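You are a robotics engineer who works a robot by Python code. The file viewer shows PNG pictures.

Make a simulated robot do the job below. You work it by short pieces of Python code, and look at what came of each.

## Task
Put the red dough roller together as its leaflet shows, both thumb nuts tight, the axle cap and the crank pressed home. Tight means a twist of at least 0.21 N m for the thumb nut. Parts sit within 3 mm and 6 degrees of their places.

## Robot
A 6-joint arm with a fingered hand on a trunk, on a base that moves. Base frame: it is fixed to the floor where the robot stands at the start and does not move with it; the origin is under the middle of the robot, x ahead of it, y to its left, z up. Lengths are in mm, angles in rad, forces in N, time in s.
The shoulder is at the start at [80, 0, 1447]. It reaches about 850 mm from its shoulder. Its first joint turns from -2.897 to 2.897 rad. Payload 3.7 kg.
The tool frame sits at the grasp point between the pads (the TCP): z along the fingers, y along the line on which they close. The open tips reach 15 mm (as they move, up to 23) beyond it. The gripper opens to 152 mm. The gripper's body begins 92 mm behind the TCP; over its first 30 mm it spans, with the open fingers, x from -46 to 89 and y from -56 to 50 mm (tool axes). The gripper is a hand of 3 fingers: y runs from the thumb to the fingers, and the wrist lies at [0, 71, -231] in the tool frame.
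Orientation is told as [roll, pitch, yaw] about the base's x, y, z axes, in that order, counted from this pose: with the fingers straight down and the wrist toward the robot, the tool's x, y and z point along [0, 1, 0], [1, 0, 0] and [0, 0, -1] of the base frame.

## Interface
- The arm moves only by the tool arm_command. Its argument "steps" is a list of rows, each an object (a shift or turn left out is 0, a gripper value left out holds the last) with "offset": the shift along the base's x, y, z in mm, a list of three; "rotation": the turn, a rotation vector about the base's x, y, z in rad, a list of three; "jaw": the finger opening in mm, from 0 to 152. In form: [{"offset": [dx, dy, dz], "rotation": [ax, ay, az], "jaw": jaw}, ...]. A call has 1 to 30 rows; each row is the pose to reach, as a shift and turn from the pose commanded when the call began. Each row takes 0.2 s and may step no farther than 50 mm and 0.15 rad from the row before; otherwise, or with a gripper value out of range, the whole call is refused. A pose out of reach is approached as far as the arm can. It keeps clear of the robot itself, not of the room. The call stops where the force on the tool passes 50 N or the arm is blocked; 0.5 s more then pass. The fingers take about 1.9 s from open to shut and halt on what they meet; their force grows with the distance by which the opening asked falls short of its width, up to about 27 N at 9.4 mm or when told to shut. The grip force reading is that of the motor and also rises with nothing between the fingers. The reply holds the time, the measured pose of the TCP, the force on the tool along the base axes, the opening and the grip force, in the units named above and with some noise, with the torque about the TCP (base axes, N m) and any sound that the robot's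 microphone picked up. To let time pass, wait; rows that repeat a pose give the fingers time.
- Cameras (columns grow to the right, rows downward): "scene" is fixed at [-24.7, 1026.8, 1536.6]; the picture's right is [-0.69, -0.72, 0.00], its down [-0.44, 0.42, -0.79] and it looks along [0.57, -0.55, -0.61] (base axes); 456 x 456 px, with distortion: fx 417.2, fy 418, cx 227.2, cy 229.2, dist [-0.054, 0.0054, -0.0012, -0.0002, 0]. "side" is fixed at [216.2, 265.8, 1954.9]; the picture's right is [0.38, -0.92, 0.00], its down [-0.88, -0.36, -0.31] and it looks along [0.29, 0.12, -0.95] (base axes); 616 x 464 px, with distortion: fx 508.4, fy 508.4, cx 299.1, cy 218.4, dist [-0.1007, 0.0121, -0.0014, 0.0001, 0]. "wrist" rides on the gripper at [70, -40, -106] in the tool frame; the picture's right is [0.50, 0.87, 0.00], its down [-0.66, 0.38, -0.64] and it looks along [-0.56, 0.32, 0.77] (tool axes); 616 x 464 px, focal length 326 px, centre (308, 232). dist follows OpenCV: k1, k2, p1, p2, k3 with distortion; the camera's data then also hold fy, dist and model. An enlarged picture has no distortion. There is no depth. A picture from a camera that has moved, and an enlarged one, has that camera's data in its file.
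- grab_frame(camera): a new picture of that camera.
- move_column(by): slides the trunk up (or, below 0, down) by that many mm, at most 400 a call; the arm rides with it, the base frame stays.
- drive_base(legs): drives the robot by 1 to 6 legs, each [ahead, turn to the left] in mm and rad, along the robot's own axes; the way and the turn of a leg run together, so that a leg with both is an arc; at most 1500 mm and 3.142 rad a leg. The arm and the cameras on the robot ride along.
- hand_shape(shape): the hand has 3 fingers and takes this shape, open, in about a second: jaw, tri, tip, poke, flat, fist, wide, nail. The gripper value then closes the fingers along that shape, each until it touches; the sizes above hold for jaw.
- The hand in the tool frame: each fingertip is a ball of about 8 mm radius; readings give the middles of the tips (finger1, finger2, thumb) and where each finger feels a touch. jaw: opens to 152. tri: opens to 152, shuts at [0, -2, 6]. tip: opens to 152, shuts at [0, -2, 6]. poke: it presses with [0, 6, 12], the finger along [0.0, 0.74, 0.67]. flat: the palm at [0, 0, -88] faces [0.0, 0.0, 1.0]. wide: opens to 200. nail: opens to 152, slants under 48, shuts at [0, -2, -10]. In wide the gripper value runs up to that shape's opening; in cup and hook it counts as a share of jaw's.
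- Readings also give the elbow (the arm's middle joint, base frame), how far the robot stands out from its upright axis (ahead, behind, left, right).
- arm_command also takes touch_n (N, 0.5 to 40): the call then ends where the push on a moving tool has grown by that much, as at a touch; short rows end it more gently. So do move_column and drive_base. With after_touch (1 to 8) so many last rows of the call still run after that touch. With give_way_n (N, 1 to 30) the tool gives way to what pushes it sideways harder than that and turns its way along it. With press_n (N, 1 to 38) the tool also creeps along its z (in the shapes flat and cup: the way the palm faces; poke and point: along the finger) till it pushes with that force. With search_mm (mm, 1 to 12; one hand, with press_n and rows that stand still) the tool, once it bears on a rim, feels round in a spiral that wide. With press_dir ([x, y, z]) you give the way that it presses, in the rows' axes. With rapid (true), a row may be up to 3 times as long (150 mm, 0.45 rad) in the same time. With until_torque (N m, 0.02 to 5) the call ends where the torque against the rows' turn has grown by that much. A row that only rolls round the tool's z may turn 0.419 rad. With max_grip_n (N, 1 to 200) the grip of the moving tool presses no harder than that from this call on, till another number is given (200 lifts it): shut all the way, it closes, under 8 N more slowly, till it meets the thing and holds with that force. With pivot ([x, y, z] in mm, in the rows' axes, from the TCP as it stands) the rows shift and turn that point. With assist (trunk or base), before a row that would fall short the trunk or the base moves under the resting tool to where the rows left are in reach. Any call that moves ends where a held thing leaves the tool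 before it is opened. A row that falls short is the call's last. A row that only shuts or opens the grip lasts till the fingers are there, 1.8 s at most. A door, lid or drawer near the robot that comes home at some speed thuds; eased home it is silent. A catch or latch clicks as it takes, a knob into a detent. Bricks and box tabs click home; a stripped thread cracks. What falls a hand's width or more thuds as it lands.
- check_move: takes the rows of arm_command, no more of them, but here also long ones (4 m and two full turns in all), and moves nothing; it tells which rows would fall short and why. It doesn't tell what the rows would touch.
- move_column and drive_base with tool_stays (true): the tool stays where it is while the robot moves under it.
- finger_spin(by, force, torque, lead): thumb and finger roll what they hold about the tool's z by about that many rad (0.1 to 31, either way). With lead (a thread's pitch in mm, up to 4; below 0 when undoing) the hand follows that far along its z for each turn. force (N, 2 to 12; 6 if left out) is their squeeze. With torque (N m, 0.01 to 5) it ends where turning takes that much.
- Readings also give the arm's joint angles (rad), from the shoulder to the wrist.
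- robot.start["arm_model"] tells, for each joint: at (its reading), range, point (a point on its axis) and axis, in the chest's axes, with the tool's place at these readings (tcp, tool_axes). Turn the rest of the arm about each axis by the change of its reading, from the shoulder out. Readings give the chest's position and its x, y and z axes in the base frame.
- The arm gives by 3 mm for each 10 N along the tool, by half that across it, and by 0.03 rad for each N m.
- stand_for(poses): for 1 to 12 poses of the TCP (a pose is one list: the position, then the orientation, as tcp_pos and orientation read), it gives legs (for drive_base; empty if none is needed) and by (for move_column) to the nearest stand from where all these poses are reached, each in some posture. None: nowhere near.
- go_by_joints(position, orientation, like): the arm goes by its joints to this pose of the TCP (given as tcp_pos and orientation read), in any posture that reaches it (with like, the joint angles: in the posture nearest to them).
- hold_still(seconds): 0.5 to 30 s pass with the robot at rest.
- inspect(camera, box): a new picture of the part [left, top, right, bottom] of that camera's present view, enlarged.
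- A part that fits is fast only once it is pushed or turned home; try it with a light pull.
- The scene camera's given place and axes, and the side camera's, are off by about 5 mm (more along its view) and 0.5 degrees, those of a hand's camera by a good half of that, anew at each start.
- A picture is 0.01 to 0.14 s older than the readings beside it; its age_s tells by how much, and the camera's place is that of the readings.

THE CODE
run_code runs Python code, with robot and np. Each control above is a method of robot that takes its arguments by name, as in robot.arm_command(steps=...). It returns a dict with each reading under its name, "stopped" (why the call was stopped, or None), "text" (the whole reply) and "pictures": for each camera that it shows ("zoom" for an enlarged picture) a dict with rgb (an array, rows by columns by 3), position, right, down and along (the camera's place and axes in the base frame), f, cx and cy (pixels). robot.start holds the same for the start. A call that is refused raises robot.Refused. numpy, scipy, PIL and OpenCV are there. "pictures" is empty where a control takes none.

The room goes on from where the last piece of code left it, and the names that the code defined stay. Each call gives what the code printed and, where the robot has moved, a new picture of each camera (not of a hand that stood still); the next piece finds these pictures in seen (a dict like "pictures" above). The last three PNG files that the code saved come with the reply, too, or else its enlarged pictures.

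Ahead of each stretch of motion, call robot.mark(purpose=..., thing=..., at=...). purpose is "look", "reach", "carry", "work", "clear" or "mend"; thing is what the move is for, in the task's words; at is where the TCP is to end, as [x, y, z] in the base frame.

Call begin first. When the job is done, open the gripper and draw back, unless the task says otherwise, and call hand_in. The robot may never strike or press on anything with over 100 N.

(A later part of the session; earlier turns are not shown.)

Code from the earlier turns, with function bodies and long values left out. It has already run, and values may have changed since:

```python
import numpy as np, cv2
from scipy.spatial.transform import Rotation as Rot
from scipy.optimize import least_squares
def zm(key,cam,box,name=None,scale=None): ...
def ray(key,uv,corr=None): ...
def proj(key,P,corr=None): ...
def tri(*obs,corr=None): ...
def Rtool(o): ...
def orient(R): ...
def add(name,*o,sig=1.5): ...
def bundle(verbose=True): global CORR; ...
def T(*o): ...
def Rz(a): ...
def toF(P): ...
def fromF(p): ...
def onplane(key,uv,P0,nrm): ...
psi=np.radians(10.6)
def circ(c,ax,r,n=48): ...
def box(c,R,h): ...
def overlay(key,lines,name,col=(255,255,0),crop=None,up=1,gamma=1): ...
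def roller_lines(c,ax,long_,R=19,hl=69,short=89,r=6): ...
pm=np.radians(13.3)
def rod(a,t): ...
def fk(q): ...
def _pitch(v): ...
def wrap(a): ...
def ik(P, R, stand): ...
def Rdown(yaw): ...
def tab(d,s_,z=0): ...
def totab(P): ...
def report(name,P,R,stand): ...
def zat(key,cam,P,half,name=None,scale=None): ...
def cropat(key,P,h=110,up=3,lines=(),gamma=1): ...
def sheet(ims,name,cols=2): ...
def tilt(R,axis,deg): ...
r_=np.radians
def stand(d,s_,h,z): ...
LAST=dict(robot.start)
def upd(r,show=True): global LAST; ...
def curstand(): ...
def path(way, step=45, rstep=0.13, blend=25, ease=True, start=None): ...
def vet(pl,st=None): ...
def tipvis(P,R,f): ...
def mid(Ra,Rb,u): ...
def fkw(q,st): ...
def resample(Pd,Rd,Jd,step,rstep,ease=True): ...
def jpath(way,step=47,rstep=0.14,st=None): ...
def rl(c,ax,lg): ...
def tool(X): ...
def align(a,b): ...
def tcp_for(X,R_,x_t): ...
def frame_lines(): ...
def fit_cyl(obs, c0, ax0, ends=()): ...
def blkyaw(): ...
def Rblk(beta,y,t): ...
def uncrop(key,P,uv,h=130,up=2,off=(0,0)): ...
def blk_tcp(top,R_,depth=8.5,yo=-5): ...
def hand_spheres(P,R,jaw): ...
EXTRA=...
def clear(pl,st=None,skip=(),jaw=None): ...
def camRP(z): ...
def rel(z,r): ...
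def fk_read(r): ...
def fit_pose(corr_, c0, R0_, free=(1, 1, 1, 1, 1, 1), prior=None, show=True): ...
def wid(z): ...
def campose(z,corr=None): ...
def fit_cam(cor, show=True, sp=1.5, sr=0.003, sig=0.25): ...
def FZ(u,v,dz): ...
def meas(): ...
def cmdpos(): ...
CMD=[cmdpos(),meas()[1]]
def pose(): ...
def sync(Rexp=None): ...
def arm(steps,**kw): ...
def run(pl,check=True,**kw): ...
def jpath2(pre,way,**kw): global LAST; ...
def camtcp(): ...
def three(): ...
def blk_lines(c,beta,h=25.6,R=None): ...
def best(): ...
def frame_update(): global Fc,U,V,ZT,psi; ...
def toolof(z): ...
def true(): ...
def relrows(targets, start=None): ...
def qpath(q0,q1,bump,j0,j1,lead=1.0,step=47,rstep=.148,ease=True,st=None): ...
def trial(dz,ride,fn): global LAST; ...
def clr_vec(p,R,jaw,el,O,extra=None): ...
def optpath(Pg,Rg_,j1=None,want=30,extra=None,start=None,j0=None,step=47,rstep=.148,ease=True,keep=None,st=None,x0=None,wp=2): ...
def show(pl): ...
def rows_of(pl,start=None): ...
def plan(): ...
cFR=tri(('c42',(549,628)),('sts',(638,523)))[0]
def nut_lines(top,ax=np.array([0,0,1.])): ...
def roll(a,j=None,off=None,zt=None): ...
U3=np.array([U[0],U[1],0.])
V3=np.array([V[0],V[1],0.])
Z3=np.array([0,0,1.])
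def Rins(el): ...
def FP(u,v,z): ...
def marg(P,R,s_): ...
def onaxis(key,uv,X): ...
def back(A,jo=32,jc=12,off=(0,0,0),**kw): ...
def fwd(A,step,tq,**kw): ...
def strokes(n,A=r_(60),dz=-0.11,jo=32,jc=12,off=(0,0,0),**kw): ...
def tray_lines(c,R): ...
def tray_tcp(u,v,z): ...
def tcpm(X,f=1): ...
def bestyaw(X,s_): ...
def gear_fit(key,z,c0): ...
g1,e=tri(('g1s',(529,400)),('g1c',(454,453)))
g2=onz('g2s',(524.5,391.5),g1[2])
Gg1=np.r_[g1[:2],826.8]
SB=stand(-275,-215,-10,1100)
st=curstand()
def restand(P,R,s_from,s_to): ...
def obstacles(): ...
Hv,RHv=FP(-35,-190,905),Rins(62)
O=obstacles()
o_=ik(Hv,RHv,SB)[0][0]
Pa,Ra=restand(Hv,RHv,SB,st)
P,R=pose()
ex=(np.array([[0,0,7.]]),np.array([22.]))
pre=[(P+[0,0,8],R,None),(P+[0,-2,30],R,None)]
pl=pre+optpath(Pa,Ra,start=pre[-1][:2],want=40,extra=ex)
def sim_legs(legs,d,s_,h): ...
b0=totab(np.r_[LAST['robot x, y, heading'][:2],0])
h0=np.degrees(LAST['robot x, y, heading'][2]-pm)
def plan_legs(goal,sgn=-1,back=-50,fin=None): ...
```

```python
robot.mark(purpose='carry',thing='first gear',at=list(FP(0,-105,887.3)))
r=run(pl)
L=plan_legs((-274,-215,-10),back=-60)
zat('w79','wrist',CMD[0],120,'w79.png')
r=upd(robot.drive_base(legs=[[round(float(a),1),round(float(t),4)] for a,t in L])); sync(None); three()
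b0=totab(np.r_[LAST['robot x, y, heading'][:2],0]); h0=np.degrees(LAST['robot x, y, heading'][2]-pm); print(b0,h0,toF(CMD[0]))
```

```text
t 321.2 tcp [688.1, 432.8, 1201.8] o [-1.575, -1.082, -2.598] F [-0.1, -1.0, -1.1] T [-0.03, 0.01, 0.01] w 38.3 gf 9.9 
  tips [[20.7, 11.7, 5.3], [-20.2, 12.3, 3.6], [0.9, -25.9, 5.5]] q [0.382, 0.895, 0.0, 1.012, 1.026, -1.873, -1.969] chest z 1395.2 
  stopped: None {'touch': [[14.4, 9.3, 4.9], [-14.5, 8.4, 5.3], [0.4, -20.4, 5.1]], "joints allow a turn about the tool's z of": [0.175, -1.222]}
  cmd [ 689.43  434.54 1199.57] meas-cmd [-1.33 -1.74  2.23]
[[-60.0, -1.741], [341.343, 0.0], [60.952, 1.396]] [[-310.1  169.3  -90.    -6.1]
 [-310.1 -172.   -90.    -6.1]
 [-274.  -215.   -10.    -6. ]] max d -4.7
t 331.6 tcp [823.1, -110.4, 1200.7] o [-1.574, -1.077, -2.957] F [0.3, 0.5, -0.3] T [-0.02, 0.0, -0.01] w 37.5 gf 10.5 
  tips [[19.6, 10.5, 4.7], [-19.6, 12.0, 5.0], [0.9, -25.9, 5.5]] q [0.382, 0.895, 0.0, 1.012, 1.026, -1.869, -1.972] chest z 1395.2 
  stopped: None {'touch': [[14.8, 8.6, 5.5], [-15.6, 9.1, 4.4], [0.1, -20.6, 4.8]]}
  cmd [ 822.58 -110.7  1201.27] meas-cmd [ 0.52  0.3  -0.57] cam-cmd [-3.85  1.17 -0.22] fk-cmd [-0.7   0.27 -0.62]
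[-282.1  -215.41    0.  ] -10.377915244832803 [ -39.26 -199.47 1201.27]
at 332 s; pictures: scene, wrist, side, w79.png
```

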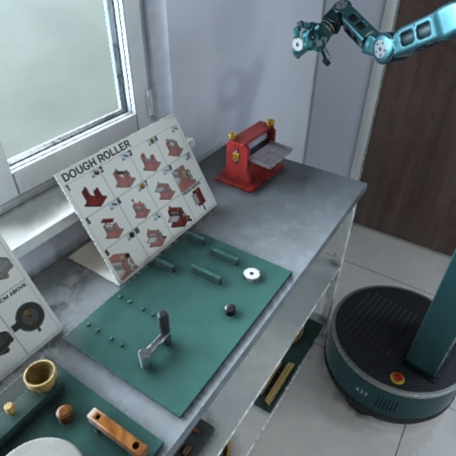

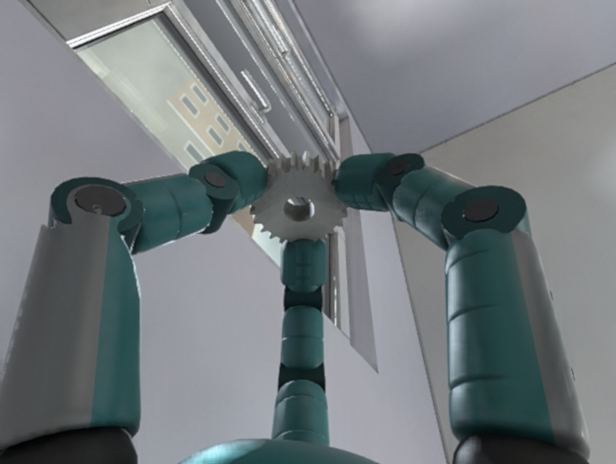

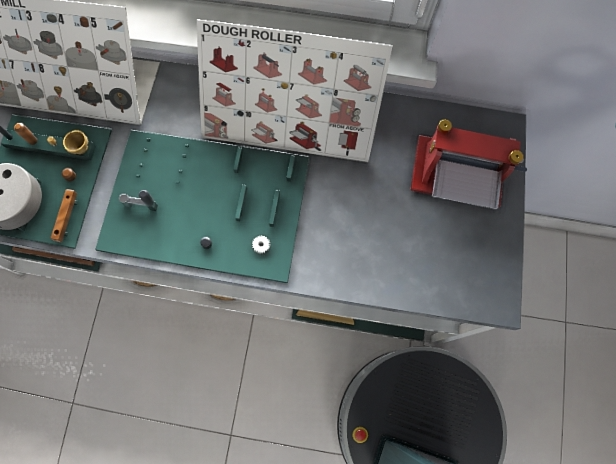

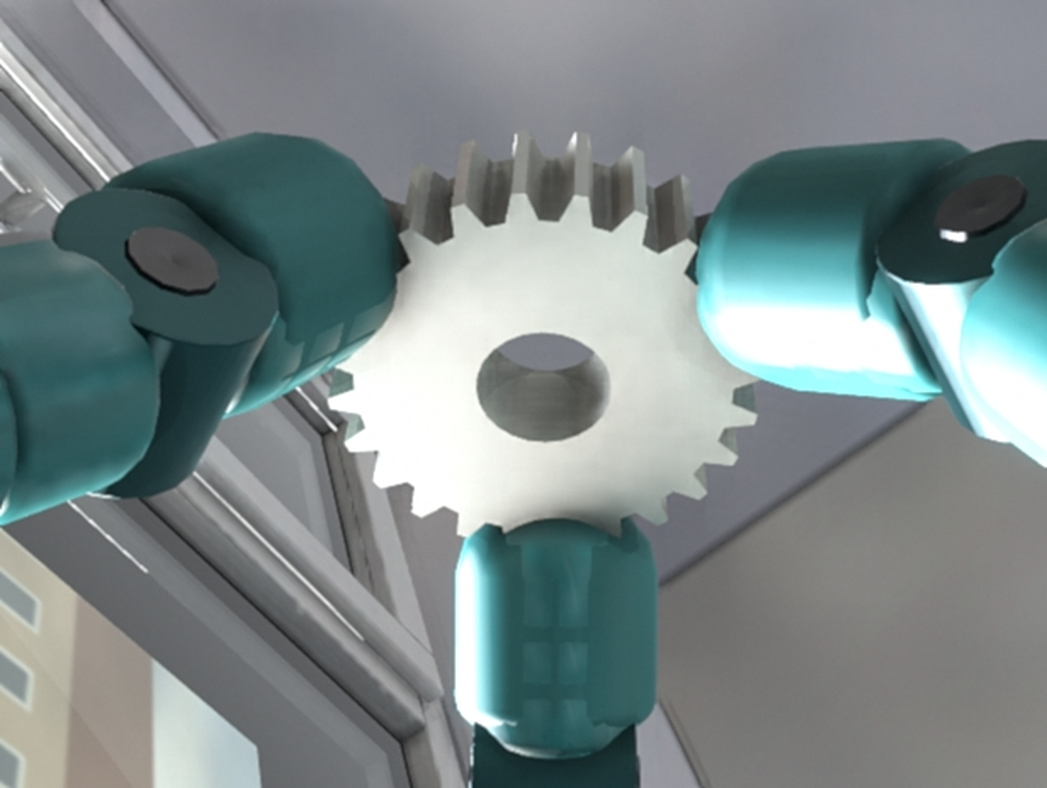

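```python
st=curstand(); P,R=pose()
for dz in (-280,-295,-310):
    s_=st[:3]+(st[3]+dz,); O=obstacles(); o_=ik(P+[0,0,dz],R,s_)[0][0]
    print(dz,{n:round(v) for n,v in zip(O,clr_vec(P+[0,0,dz],R,40,o_[2],O)) if v<80},'g2',bestyaw(g2,s_))
    for el,z in ((68,887.3),(30,926.3)):
        for v in (-158,-105):
            m,D,b=marg(FP(0,v,z),Rins(el),s_); print('    ',el,v,'m%.2f D%.0f'%(m,D),totab(b[2]).round(),{n:round(x) for n,x in zip(O,clr_vec(FP(0,v,z),Rins(el),40,b[2],O)) if x<25})
zat('c80','scene',P,16,'c80.png')
```

```text
-280 {'table': 76, 'axLo': 49, 'axUp': 73} g2 (np.float64(0.29), -126, 583)
     68 -158 m0.29 D594 [  76. -369.  964.] {'axLo': 15}
     68 -105 m0.29 D576 [  70. -337.  931.] {'table': 13, 'plateR': 3, 'dark': 21, 'light': 21, 'tray': 16, 'axLo': 12, 'axUp': 5, 'base': 19}
     30 -158 m0.51 D562 [  48. -363.  917.] {'axLo': 21}
     30 -105 m0.56 D542 [  44. -333.  896.] {'plateR': 3, 'dark': 22, 'light': 22, 'topplate': -3, 'nutR': -1, 'tray': 15, 'axLo': 17, 'axUp': 12}
-295 {'table': 62, 'axLo': 49, 'axUp': 72} g2 (np.float64(0.31), -132, 585)
     68 -158 m0.26 D590 [  76. -369.  948.] {'axLo': 15}
     68 -105 m0.26 D572 [  71. -338.  918.] {'table': 13, 'plateR': 3, 'dark': 21, 'light': 21, 'tray': 16, 'axLo': 12, 'axUp': 5, 'base': 19}
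     30 -158 m0.49 D558 [  50. -364.  905.] {'axLo': 21}
     30 -105 m0.54 D538 [  47. -334.  885.] {'plateR': 3, 'dark': 22, 'light': 22, 'topplate': -3, 'nutR': -1, 'tray': 15, 'axLo': 17, 'axUp': 12}
-310 {'table': 49, 'axLo': 51, 'axUp': 72} g2 (np.float64(0.32), -132, 584)
     68 -158 m0.23 D587 [  77. -369.  935.] {'axLo': 15}
     68 -105 m0.23 D568 [  73. -338.  906.] {'table': 13, 'plateR': 3, 'dark': 21, 'light': 21, 'tray': 16, 'axLo': 12, 'axUp': 5, 'base': 19}
     30 -158 m0.47 D554 [  52. -365.  894.] {'axLo': 21}
     30 -105 m0.52 D534 [  50. -336.  874.] {'plateR': 3, 'dark': 22, 'light': 22, 'topplate': -3, 'nutR': -1, 'tray': 15, 'axLo': 17, 'axUp': 12}
at 332 s; pictures: c80.png
```

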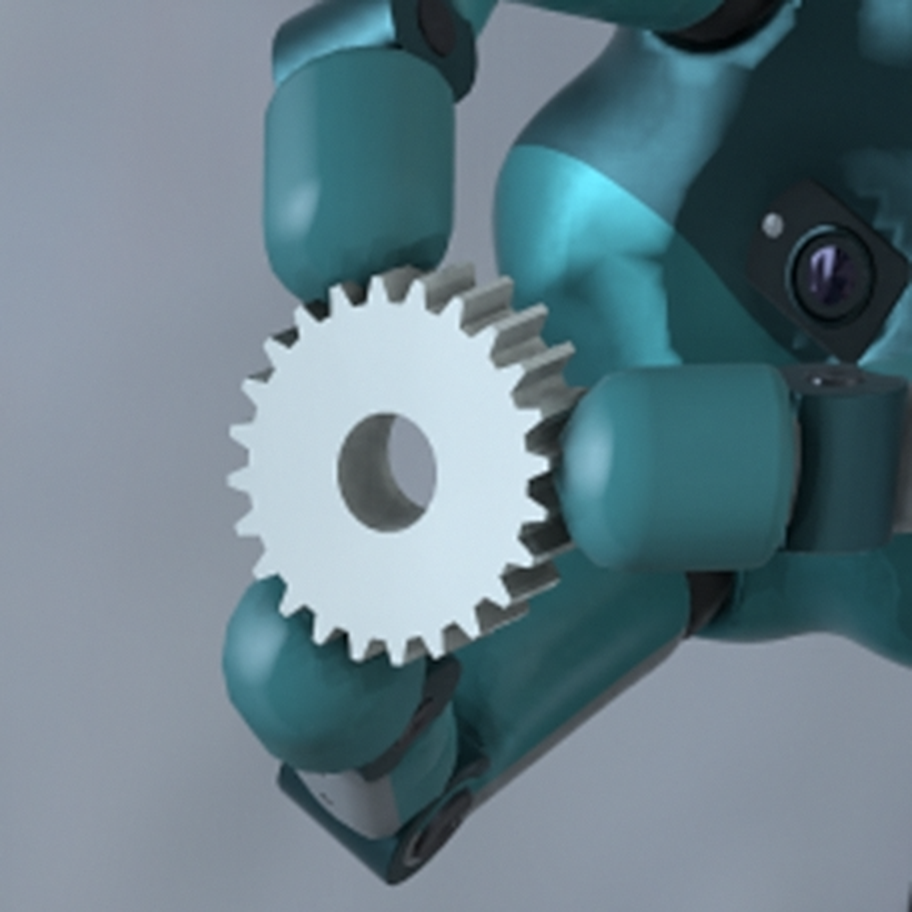

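```python
r=upd(robot.move_column(by=-295)); sync(CMD[1]); three()
zat('s81','side',FP(-15,-150,895),40,'s81.png'); zat('c81','scene',FP(-15,-150,895),26,'c81.png'); zm('w81','wrist',[0,0,616,464],'w81.png')
```

```text
t 335.8 tcp [821.8, -110.7, 905.5] o [-1.574, -1.077, -2.957] F [0.5, -0.3, -0.3] T [-0.01, -0.01, 0.01] w 36.7 gf 9.9 
  tips [[20.3, 12.3, 4.5], [-20.1, 10.4, 5.5], [0.9, -25.9, 5.5]] q [0.382, 0.895, 0.0, 1.009, 1.025, -1.868, -1.976] chest z 1100.4 
  stopped: None {'touch': [[15.4, 8.6, 4.7], [-15.1, 9.0, 6.2], [-0.5, -20.4, 5.0]]}
  cmd [ 822.69 -110.85  906.31] meas-cmd [-0.89  0.15 -0.81] cam-cmd [-3.25  0.52 -0.05] fk-cmd [ 0.12  0.49 -1.41]
at 336 s; pictures: scene, wrist, side, s81.png, c81.png, w81.png
```

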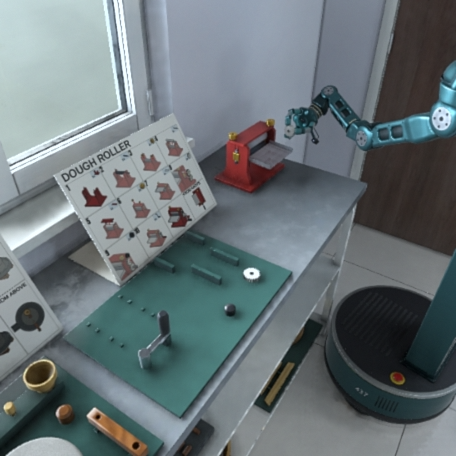

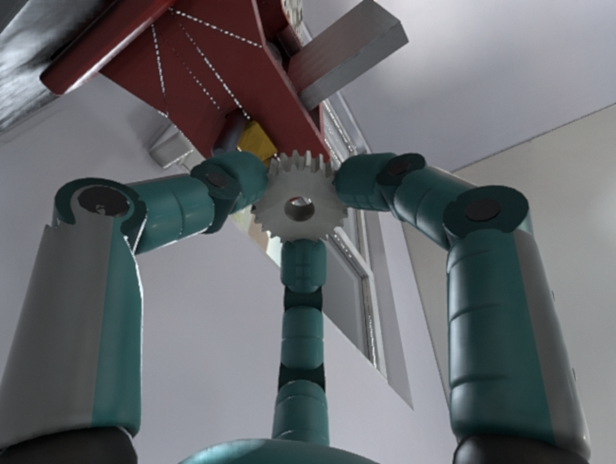

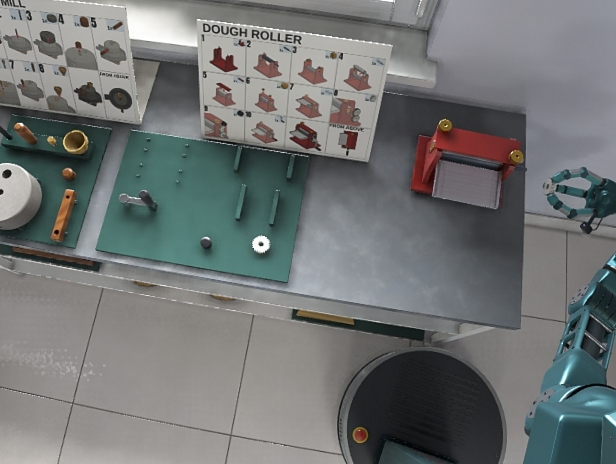

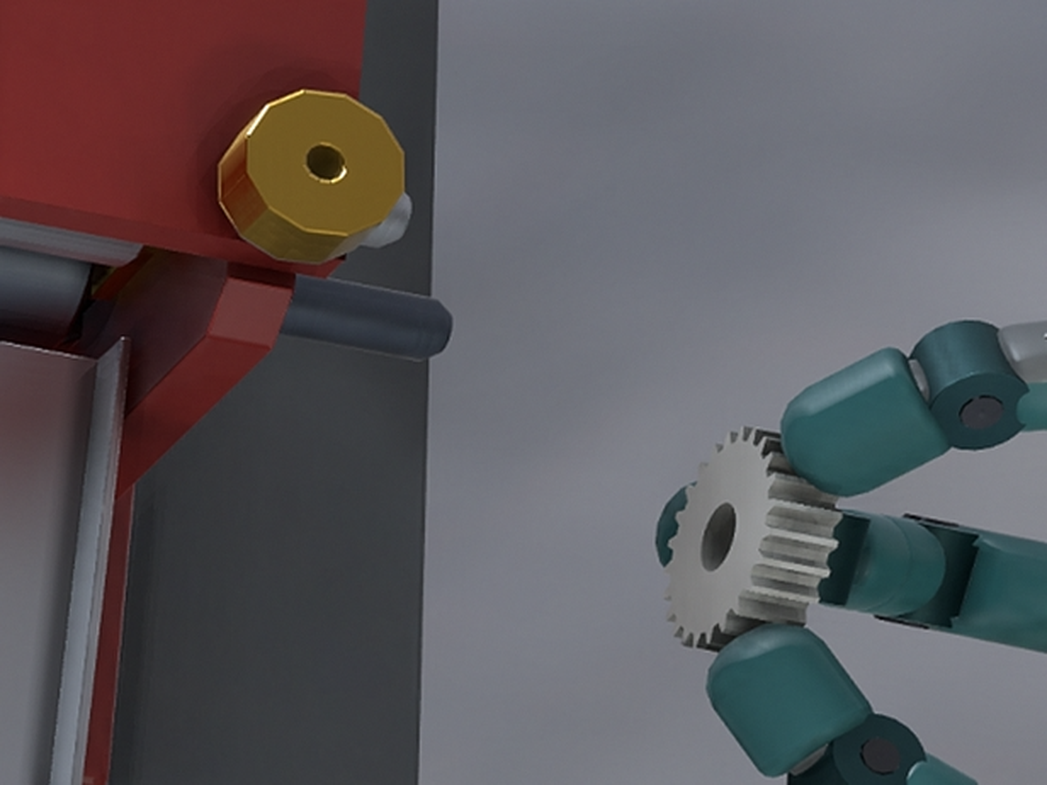

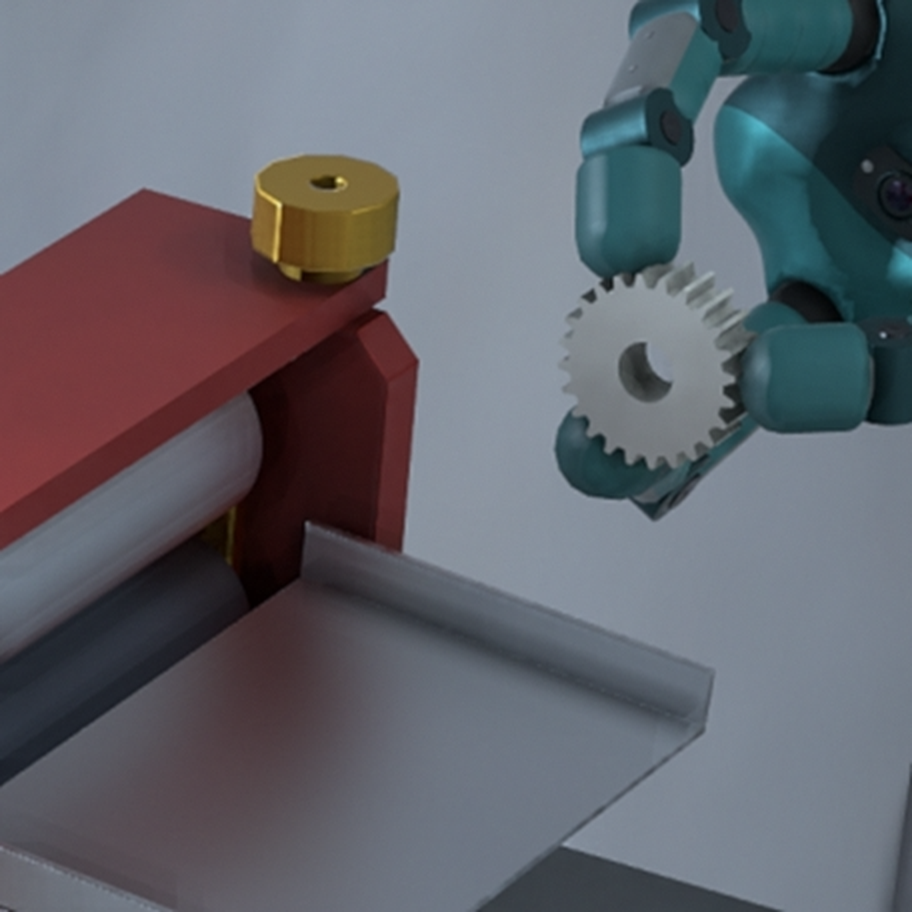

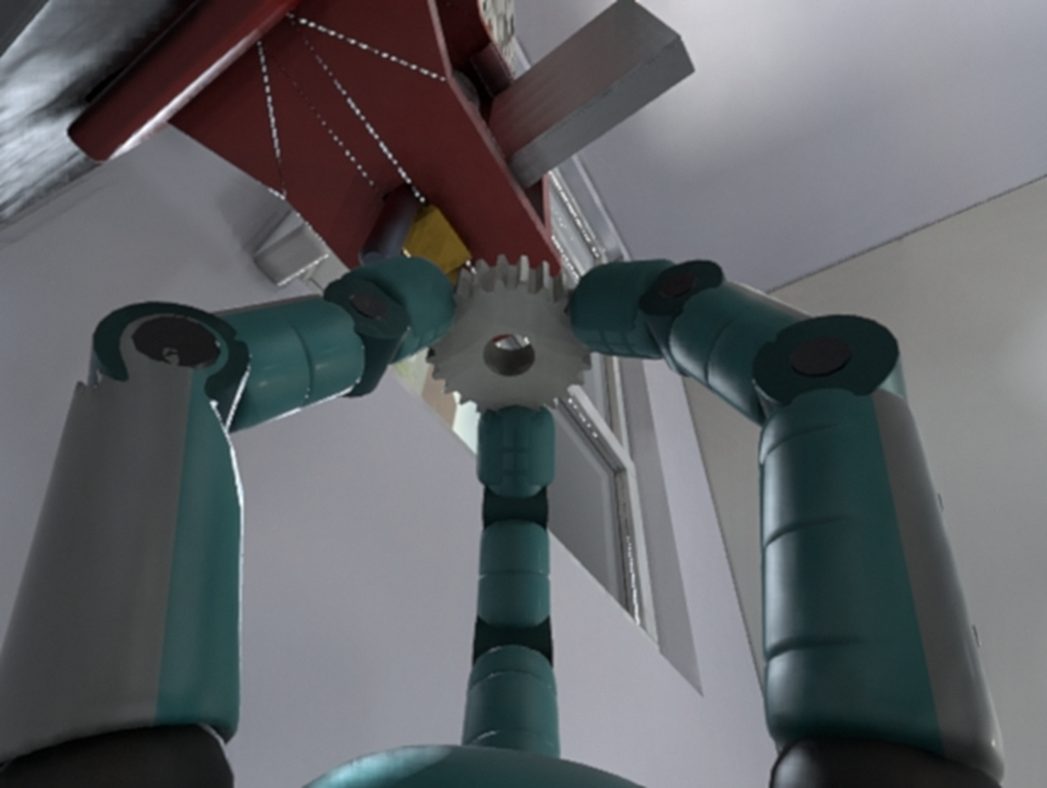

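```python
gi,e=tri(('s81',(718,537)),('c81',(645,371))); print(toF(gi),e,'in tool (cmd)',CMD[1].T@(gi-CMD[0]),'tool z in frame',Rz(-psi)@CMD[1][:,2])
zat('axs','side',FP(0,-125,887),16,None)
def gear_lines(ci,a,R1=20.5): return [circ(ci,a,R1),circ(ci,a,6.3),circ(ci-a*12,a,R1)]
def axle_lines(u,z,v1): return [circ(FP(u,v,z),V3,rr) for v,rr in ((v1,4),(v1+2.5,6),(-110,6),(-91,6))]
overlay('axs',axle_lines(0.3,887.3,-140)+axle_lines(0.3,926.3,-116),'axs.png',gamma=.7)
overlay('s81',gear_lines(gi,CMD[1][:,2]),'s81o.png',crop=(620,390,900,680),up=3); overlay('c81',gear_lines(gi,CMD[1][:,2]),'c81o.png',crop=(530,230,790,500),up=3)
```

```text
[ -40.49 -183.26  906.75] [0.43, 0.43] in tool (cmd) [ 1.04  1.03 16.37] tool z in frame [0.01 1.   0.  ]
at 336 s; pictures: axs.png, s81o.png, c81o.png
```

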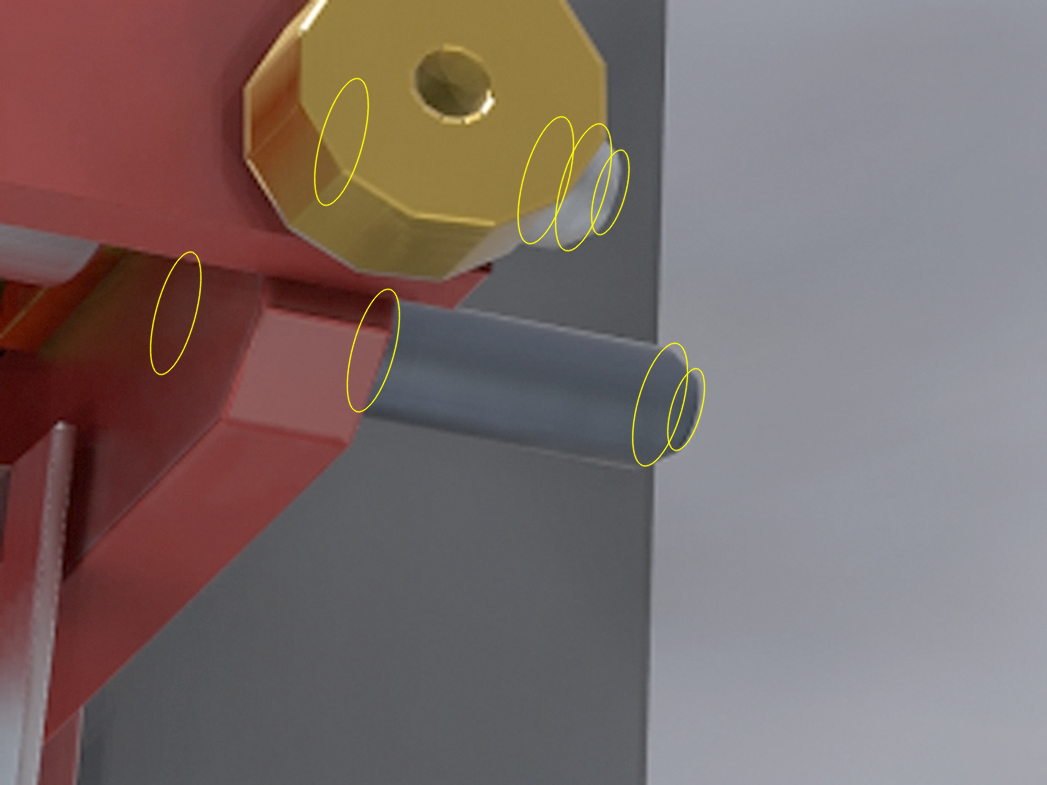

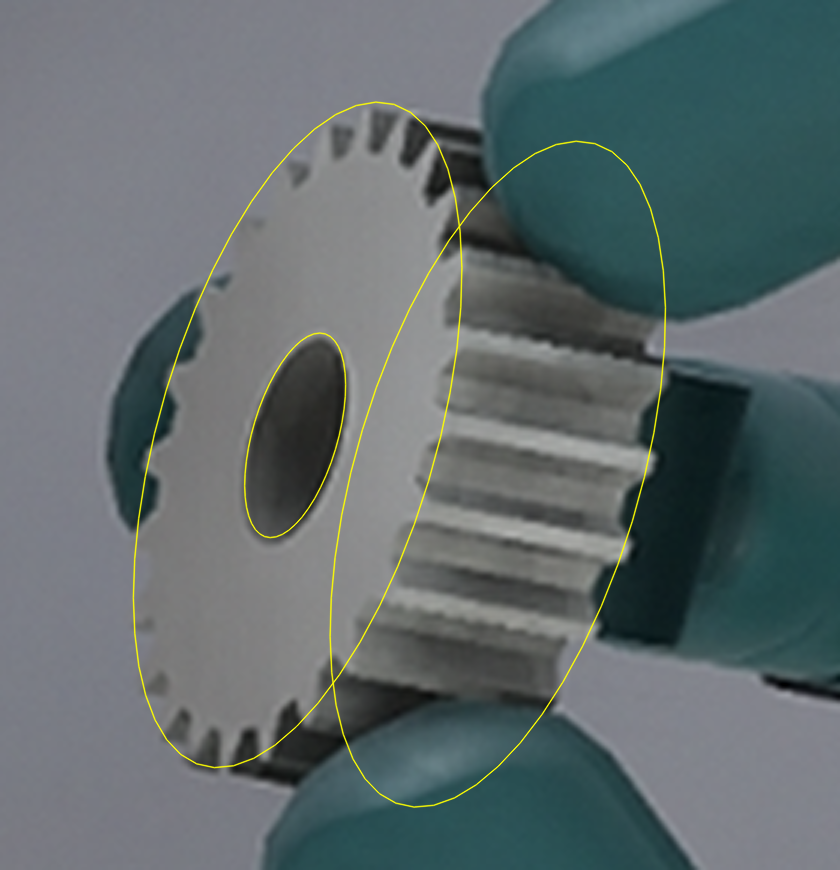

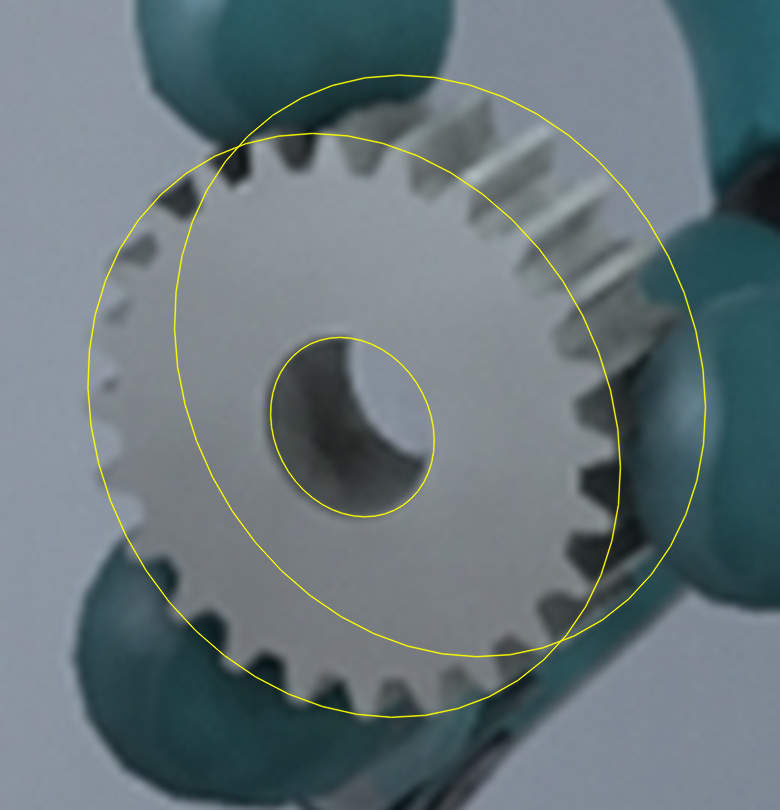

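```python
gi_t=CMD[1].T@(gi-CMD[0]); Ri=Rins(68)
def ins(v,u=0.3,z=887.3): return FP(u,v,z)-Ri@gi_t
P,R=pose()
pl=[(P*0.75+0.25*ins(-165),mid(R,Ri,.25),None),(P*0.3+0.7*ins(-160),mid(R,Ri,.7),None),(ins(-156),Ri,None),(ins(-149),Ri,None),(ins(-144),Ri,None)]
r=run(pl); three()
zat('s82','side',FP(0,-140,887),18,None); zat('c82','scene',FP(0,-145,895),20,'c82.png'); zat('w82','wrist',FP(0,-125,887),130,None)
gn=FP(0.3,-144,887.3)
overlay('s82',axle_lines(0.3,887.3,-139.3)+gear_lines(gn,V3),'s82.png',gamma=.7); overlay('w82',[],'w82.png',gamma=.6)
```

```text
t 337.5 tcp [854.6, -63.8, 884.9] o [-1.573, -1.187, -2.952] F [-0.8, -0.5, 0.0] T [-0.06, 0.03, 0.04] w 36.9 gf 9.8 
  tips [[20.3, 12.3, 4.5], [-20.1, 10.4, 5.5], [-0.6, -25.4, 5.2]] q [0.278, 1.018, 0.0, 0.682, 0.944, -1.738, -2.021] chest z 1100.3 
  stopped: None {'touch': [[14.3, 8.8, 5.2], [-15.1, 9.2, 5.1], [0.6, -19.6, 5.1]], "joints allow a turn about the tool's z of": [0.175, -1.047]}
  cmd [854.96 -64.53 886.51] meas-cmd [-0.36  0.73 -1.61]
  cmd [854.96 -64.53 886.51] meas-cmd [-0.36  0.73 -1.61] cam-cmd [-3.09  2.58  0.17] fk-cmd [ 0.96  1.35 -1.99]
at 337 s; pictures: scene, wrist, side, c82.png, s82.png, w82.png
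```

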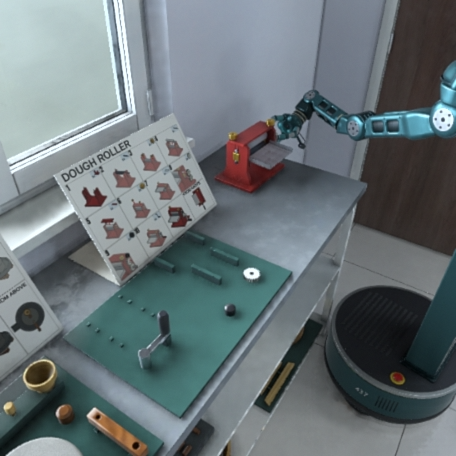

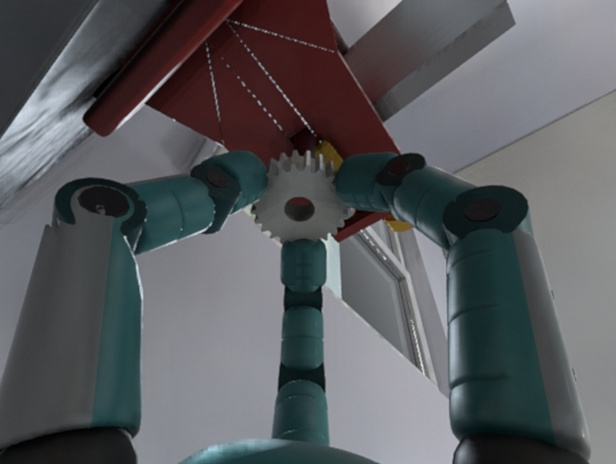

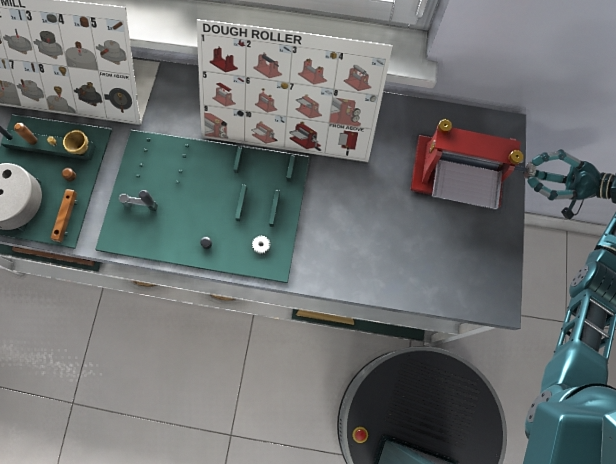

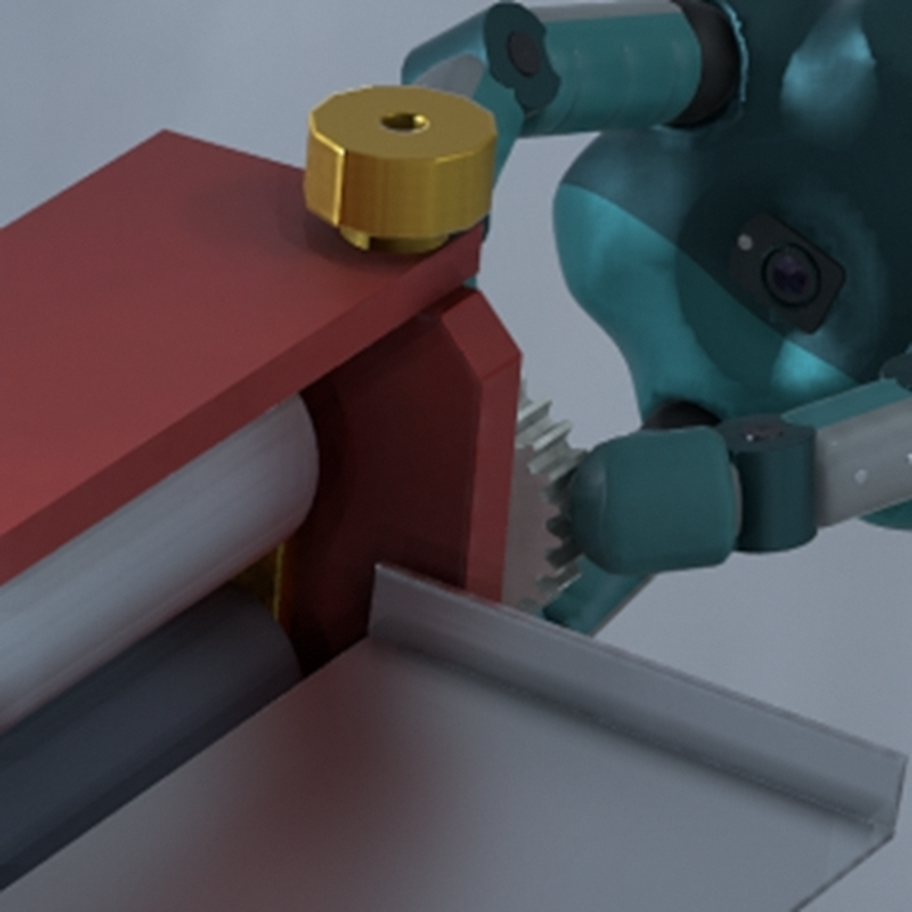

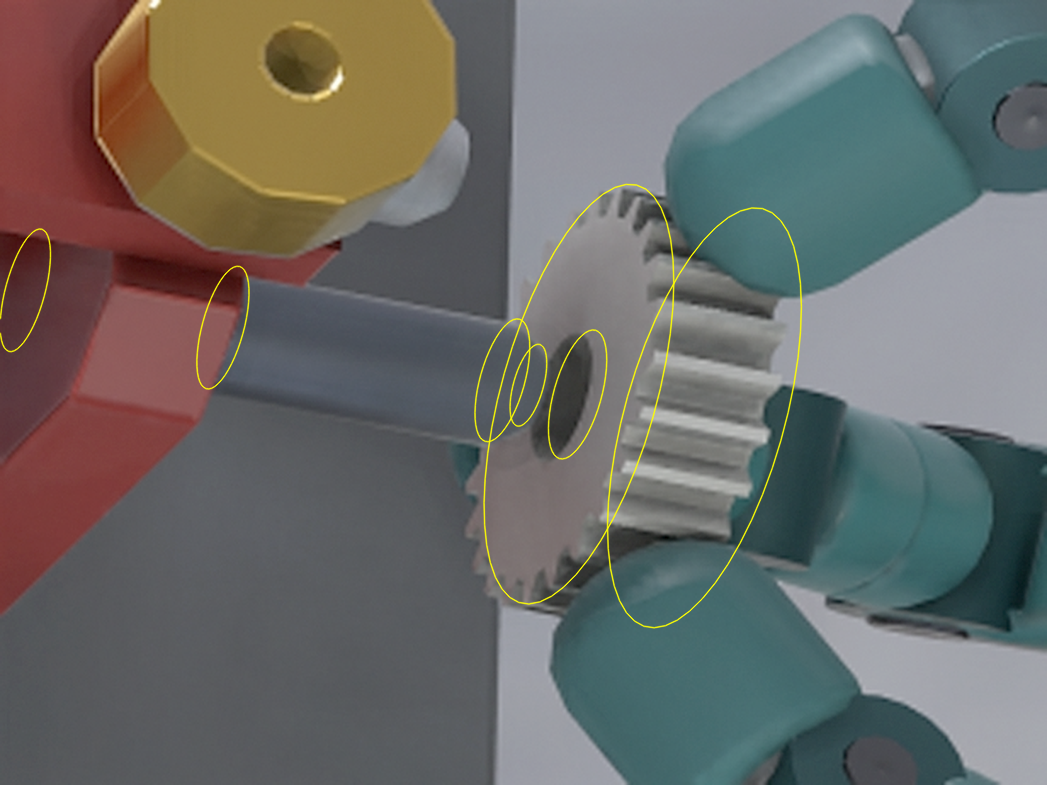

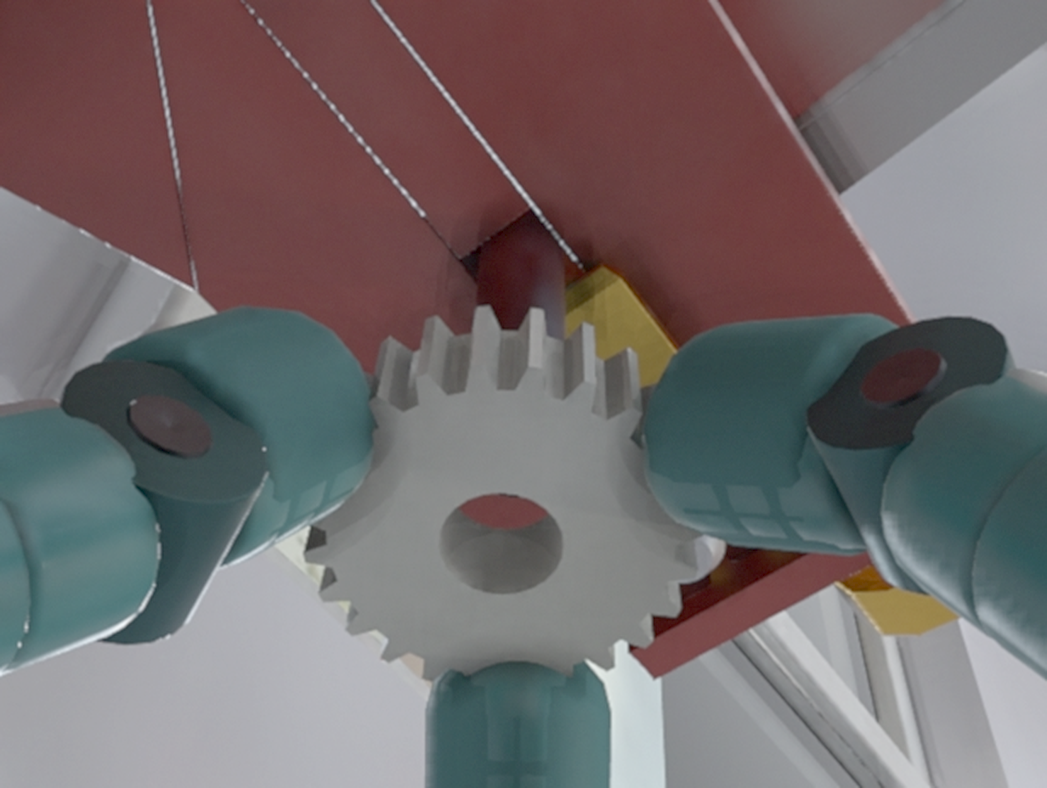

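```python
FEAT={'slotF':FP(0.3+6.4,-87.4,881.3),'slotN':FP(0.3-6.4,-87.4,881.3),'plFb':FP(27.4,-92.9,952.0),'plFt':FP(27.4,-92.9,959.8),'plNt':cFR}
for k_,X in FEAT.items(): print(k_,proj('w82',X))
fit_cam([('w82',(462,260),FEAT['slotF']),('w82',(530,209),FEAT['slotN']),('w82',(631,650),FEAT['plFb']),('w82',(654,678),FEAT['plFt'])],sp=2.5,sr=0.004)
def two_face(ks,uvs,kw,uvw,th,a=V3):
    p1,d1=ray(ks,uvs); p2,d2=ray(kw,uvw); p2=p2+a*th
    A=sum(np.eye(3)-np.outer(d,d) for d in (d1,d2)); b=sum((np.eye(3)-np.outer(d,d))@p for p,d in ((p1,d1),(p2,d2))); X=np.linalg.solve(A,b)
    return X,np.linalg.norm(np.cross(X-p1,d1))
X,e=two_face('s82',(561,397),'w82',(502,542),11.7); print(toF(X),e)
overlay('w82',axle_lines(0.3,887.3,-139.3)+gear_lines(X,V3),'w82.png',gamma=.6); overlay('c82',gear_lines(X,V3),'c82.png')
```

```text
slotF [465.2  260.36]
slotN [536.31 207.59]
plFb [630.14 650.18]
plFt [655.37 676.89]
plNt [942.76 520.18]
cam corr [-0.57  0.32  0.59] [-0.51  4.14  0.38] res [0.14 0.38 0.36 0.14]
[   0.68 -143.33  885.9 ] 0.3038326807303524
at 337 s; pictures: w82.png, c82.png
```

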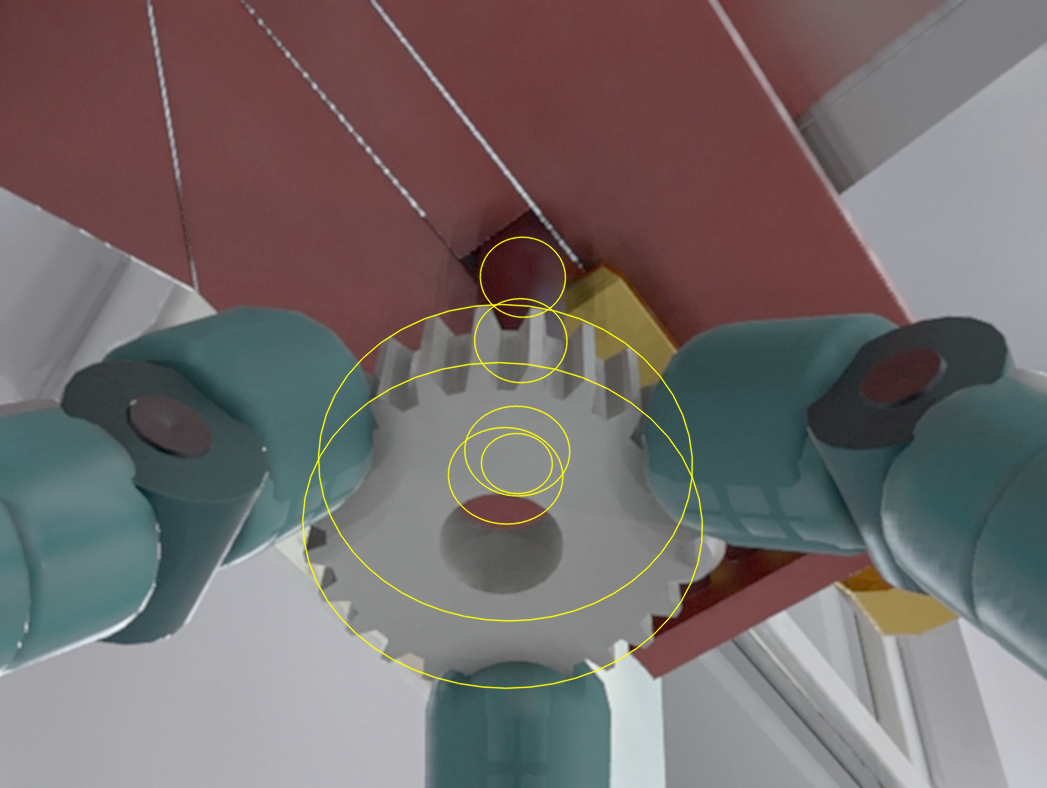

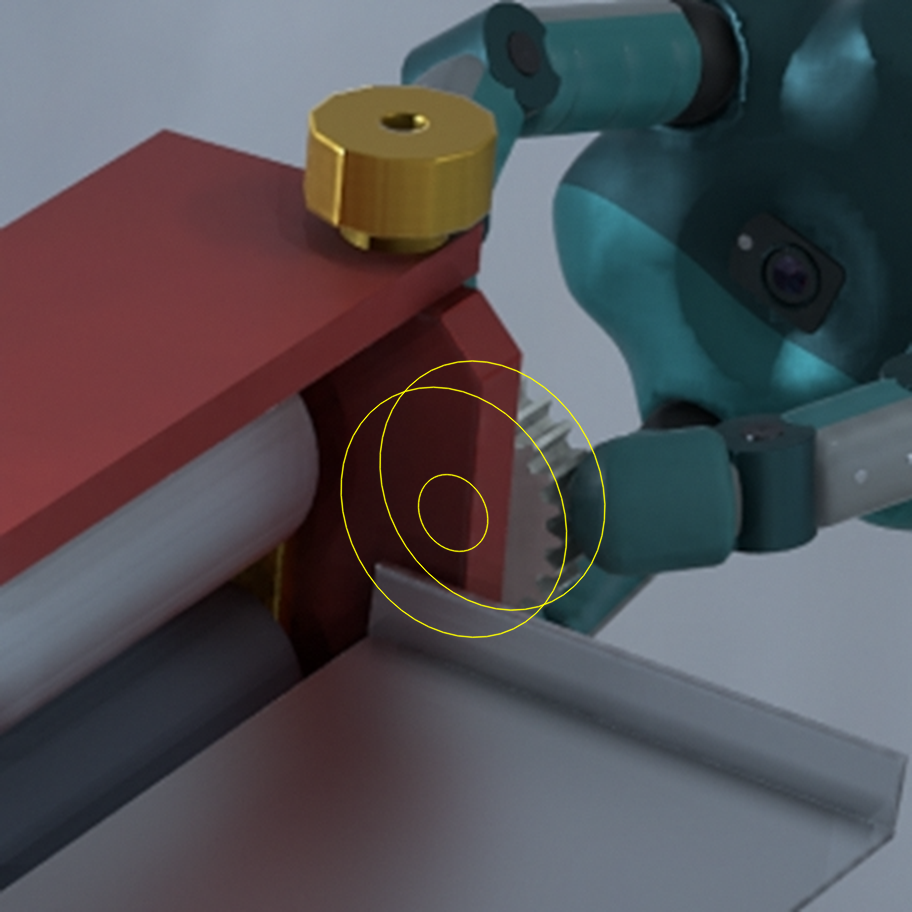

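```python
P,R=pose(); cr=-U3*0.4+Z3*1.3
pl=[(P+cr+V3*a,R,None) for a in (1.5,4,7,11,16,21,26,31,36,41,45,48,50.5,52.5,54)]
r=run(pl,touch_n=5); three(); print('went',(CMD[0]-P)@V3)
zat('s83','side',FP(0,-110,887),22,'s83.png'); zat('w83','wrist',FP(0,-100,887),130,None); overlay('w83',[],'w83.png',gamma=.6)
```

```text
t 341.0 tcp [845.6, -12.4, 886.5] o [-1.571, -1.185, -2.955] F [0.1, -2.7, -3.1] T [-0.07, 0.0, -0.01] w 37.1 gf 9.8 
  tips [[20.3, 12.3, 4.5], [-20.1, 10.4, 5.5], [0.7, -25.9, 5.1]] q [0.192, 0.909, 0.0, 0.925, 0.953, -1.745, -1.861] chest z 1100.8 
  stopped: None {'touch': [[14.2, 8.7, 4.9], [-15.8, 9.5, 5.5], [-0.7, -22.0, 5.1]], "joints allow a turn about the tool's z of": [0.524, -1.222]}
  cmd [844.94 -11.44 887.9 ] meas-cmd [ 0.66 -0.96 -1.4 ]
  cmd [844.94 -11.44 887.9 ] meas-cmd [ 0.66 -0.96 -1.4 ] cam-cmd [-3.47 -1.13  0.3 ] fk-cmd [ 0.48 -0.92 -0.89]
went 54.03127930915365
at 341 s; pictures: scene, wrist, side, s83.png, w83.png
```

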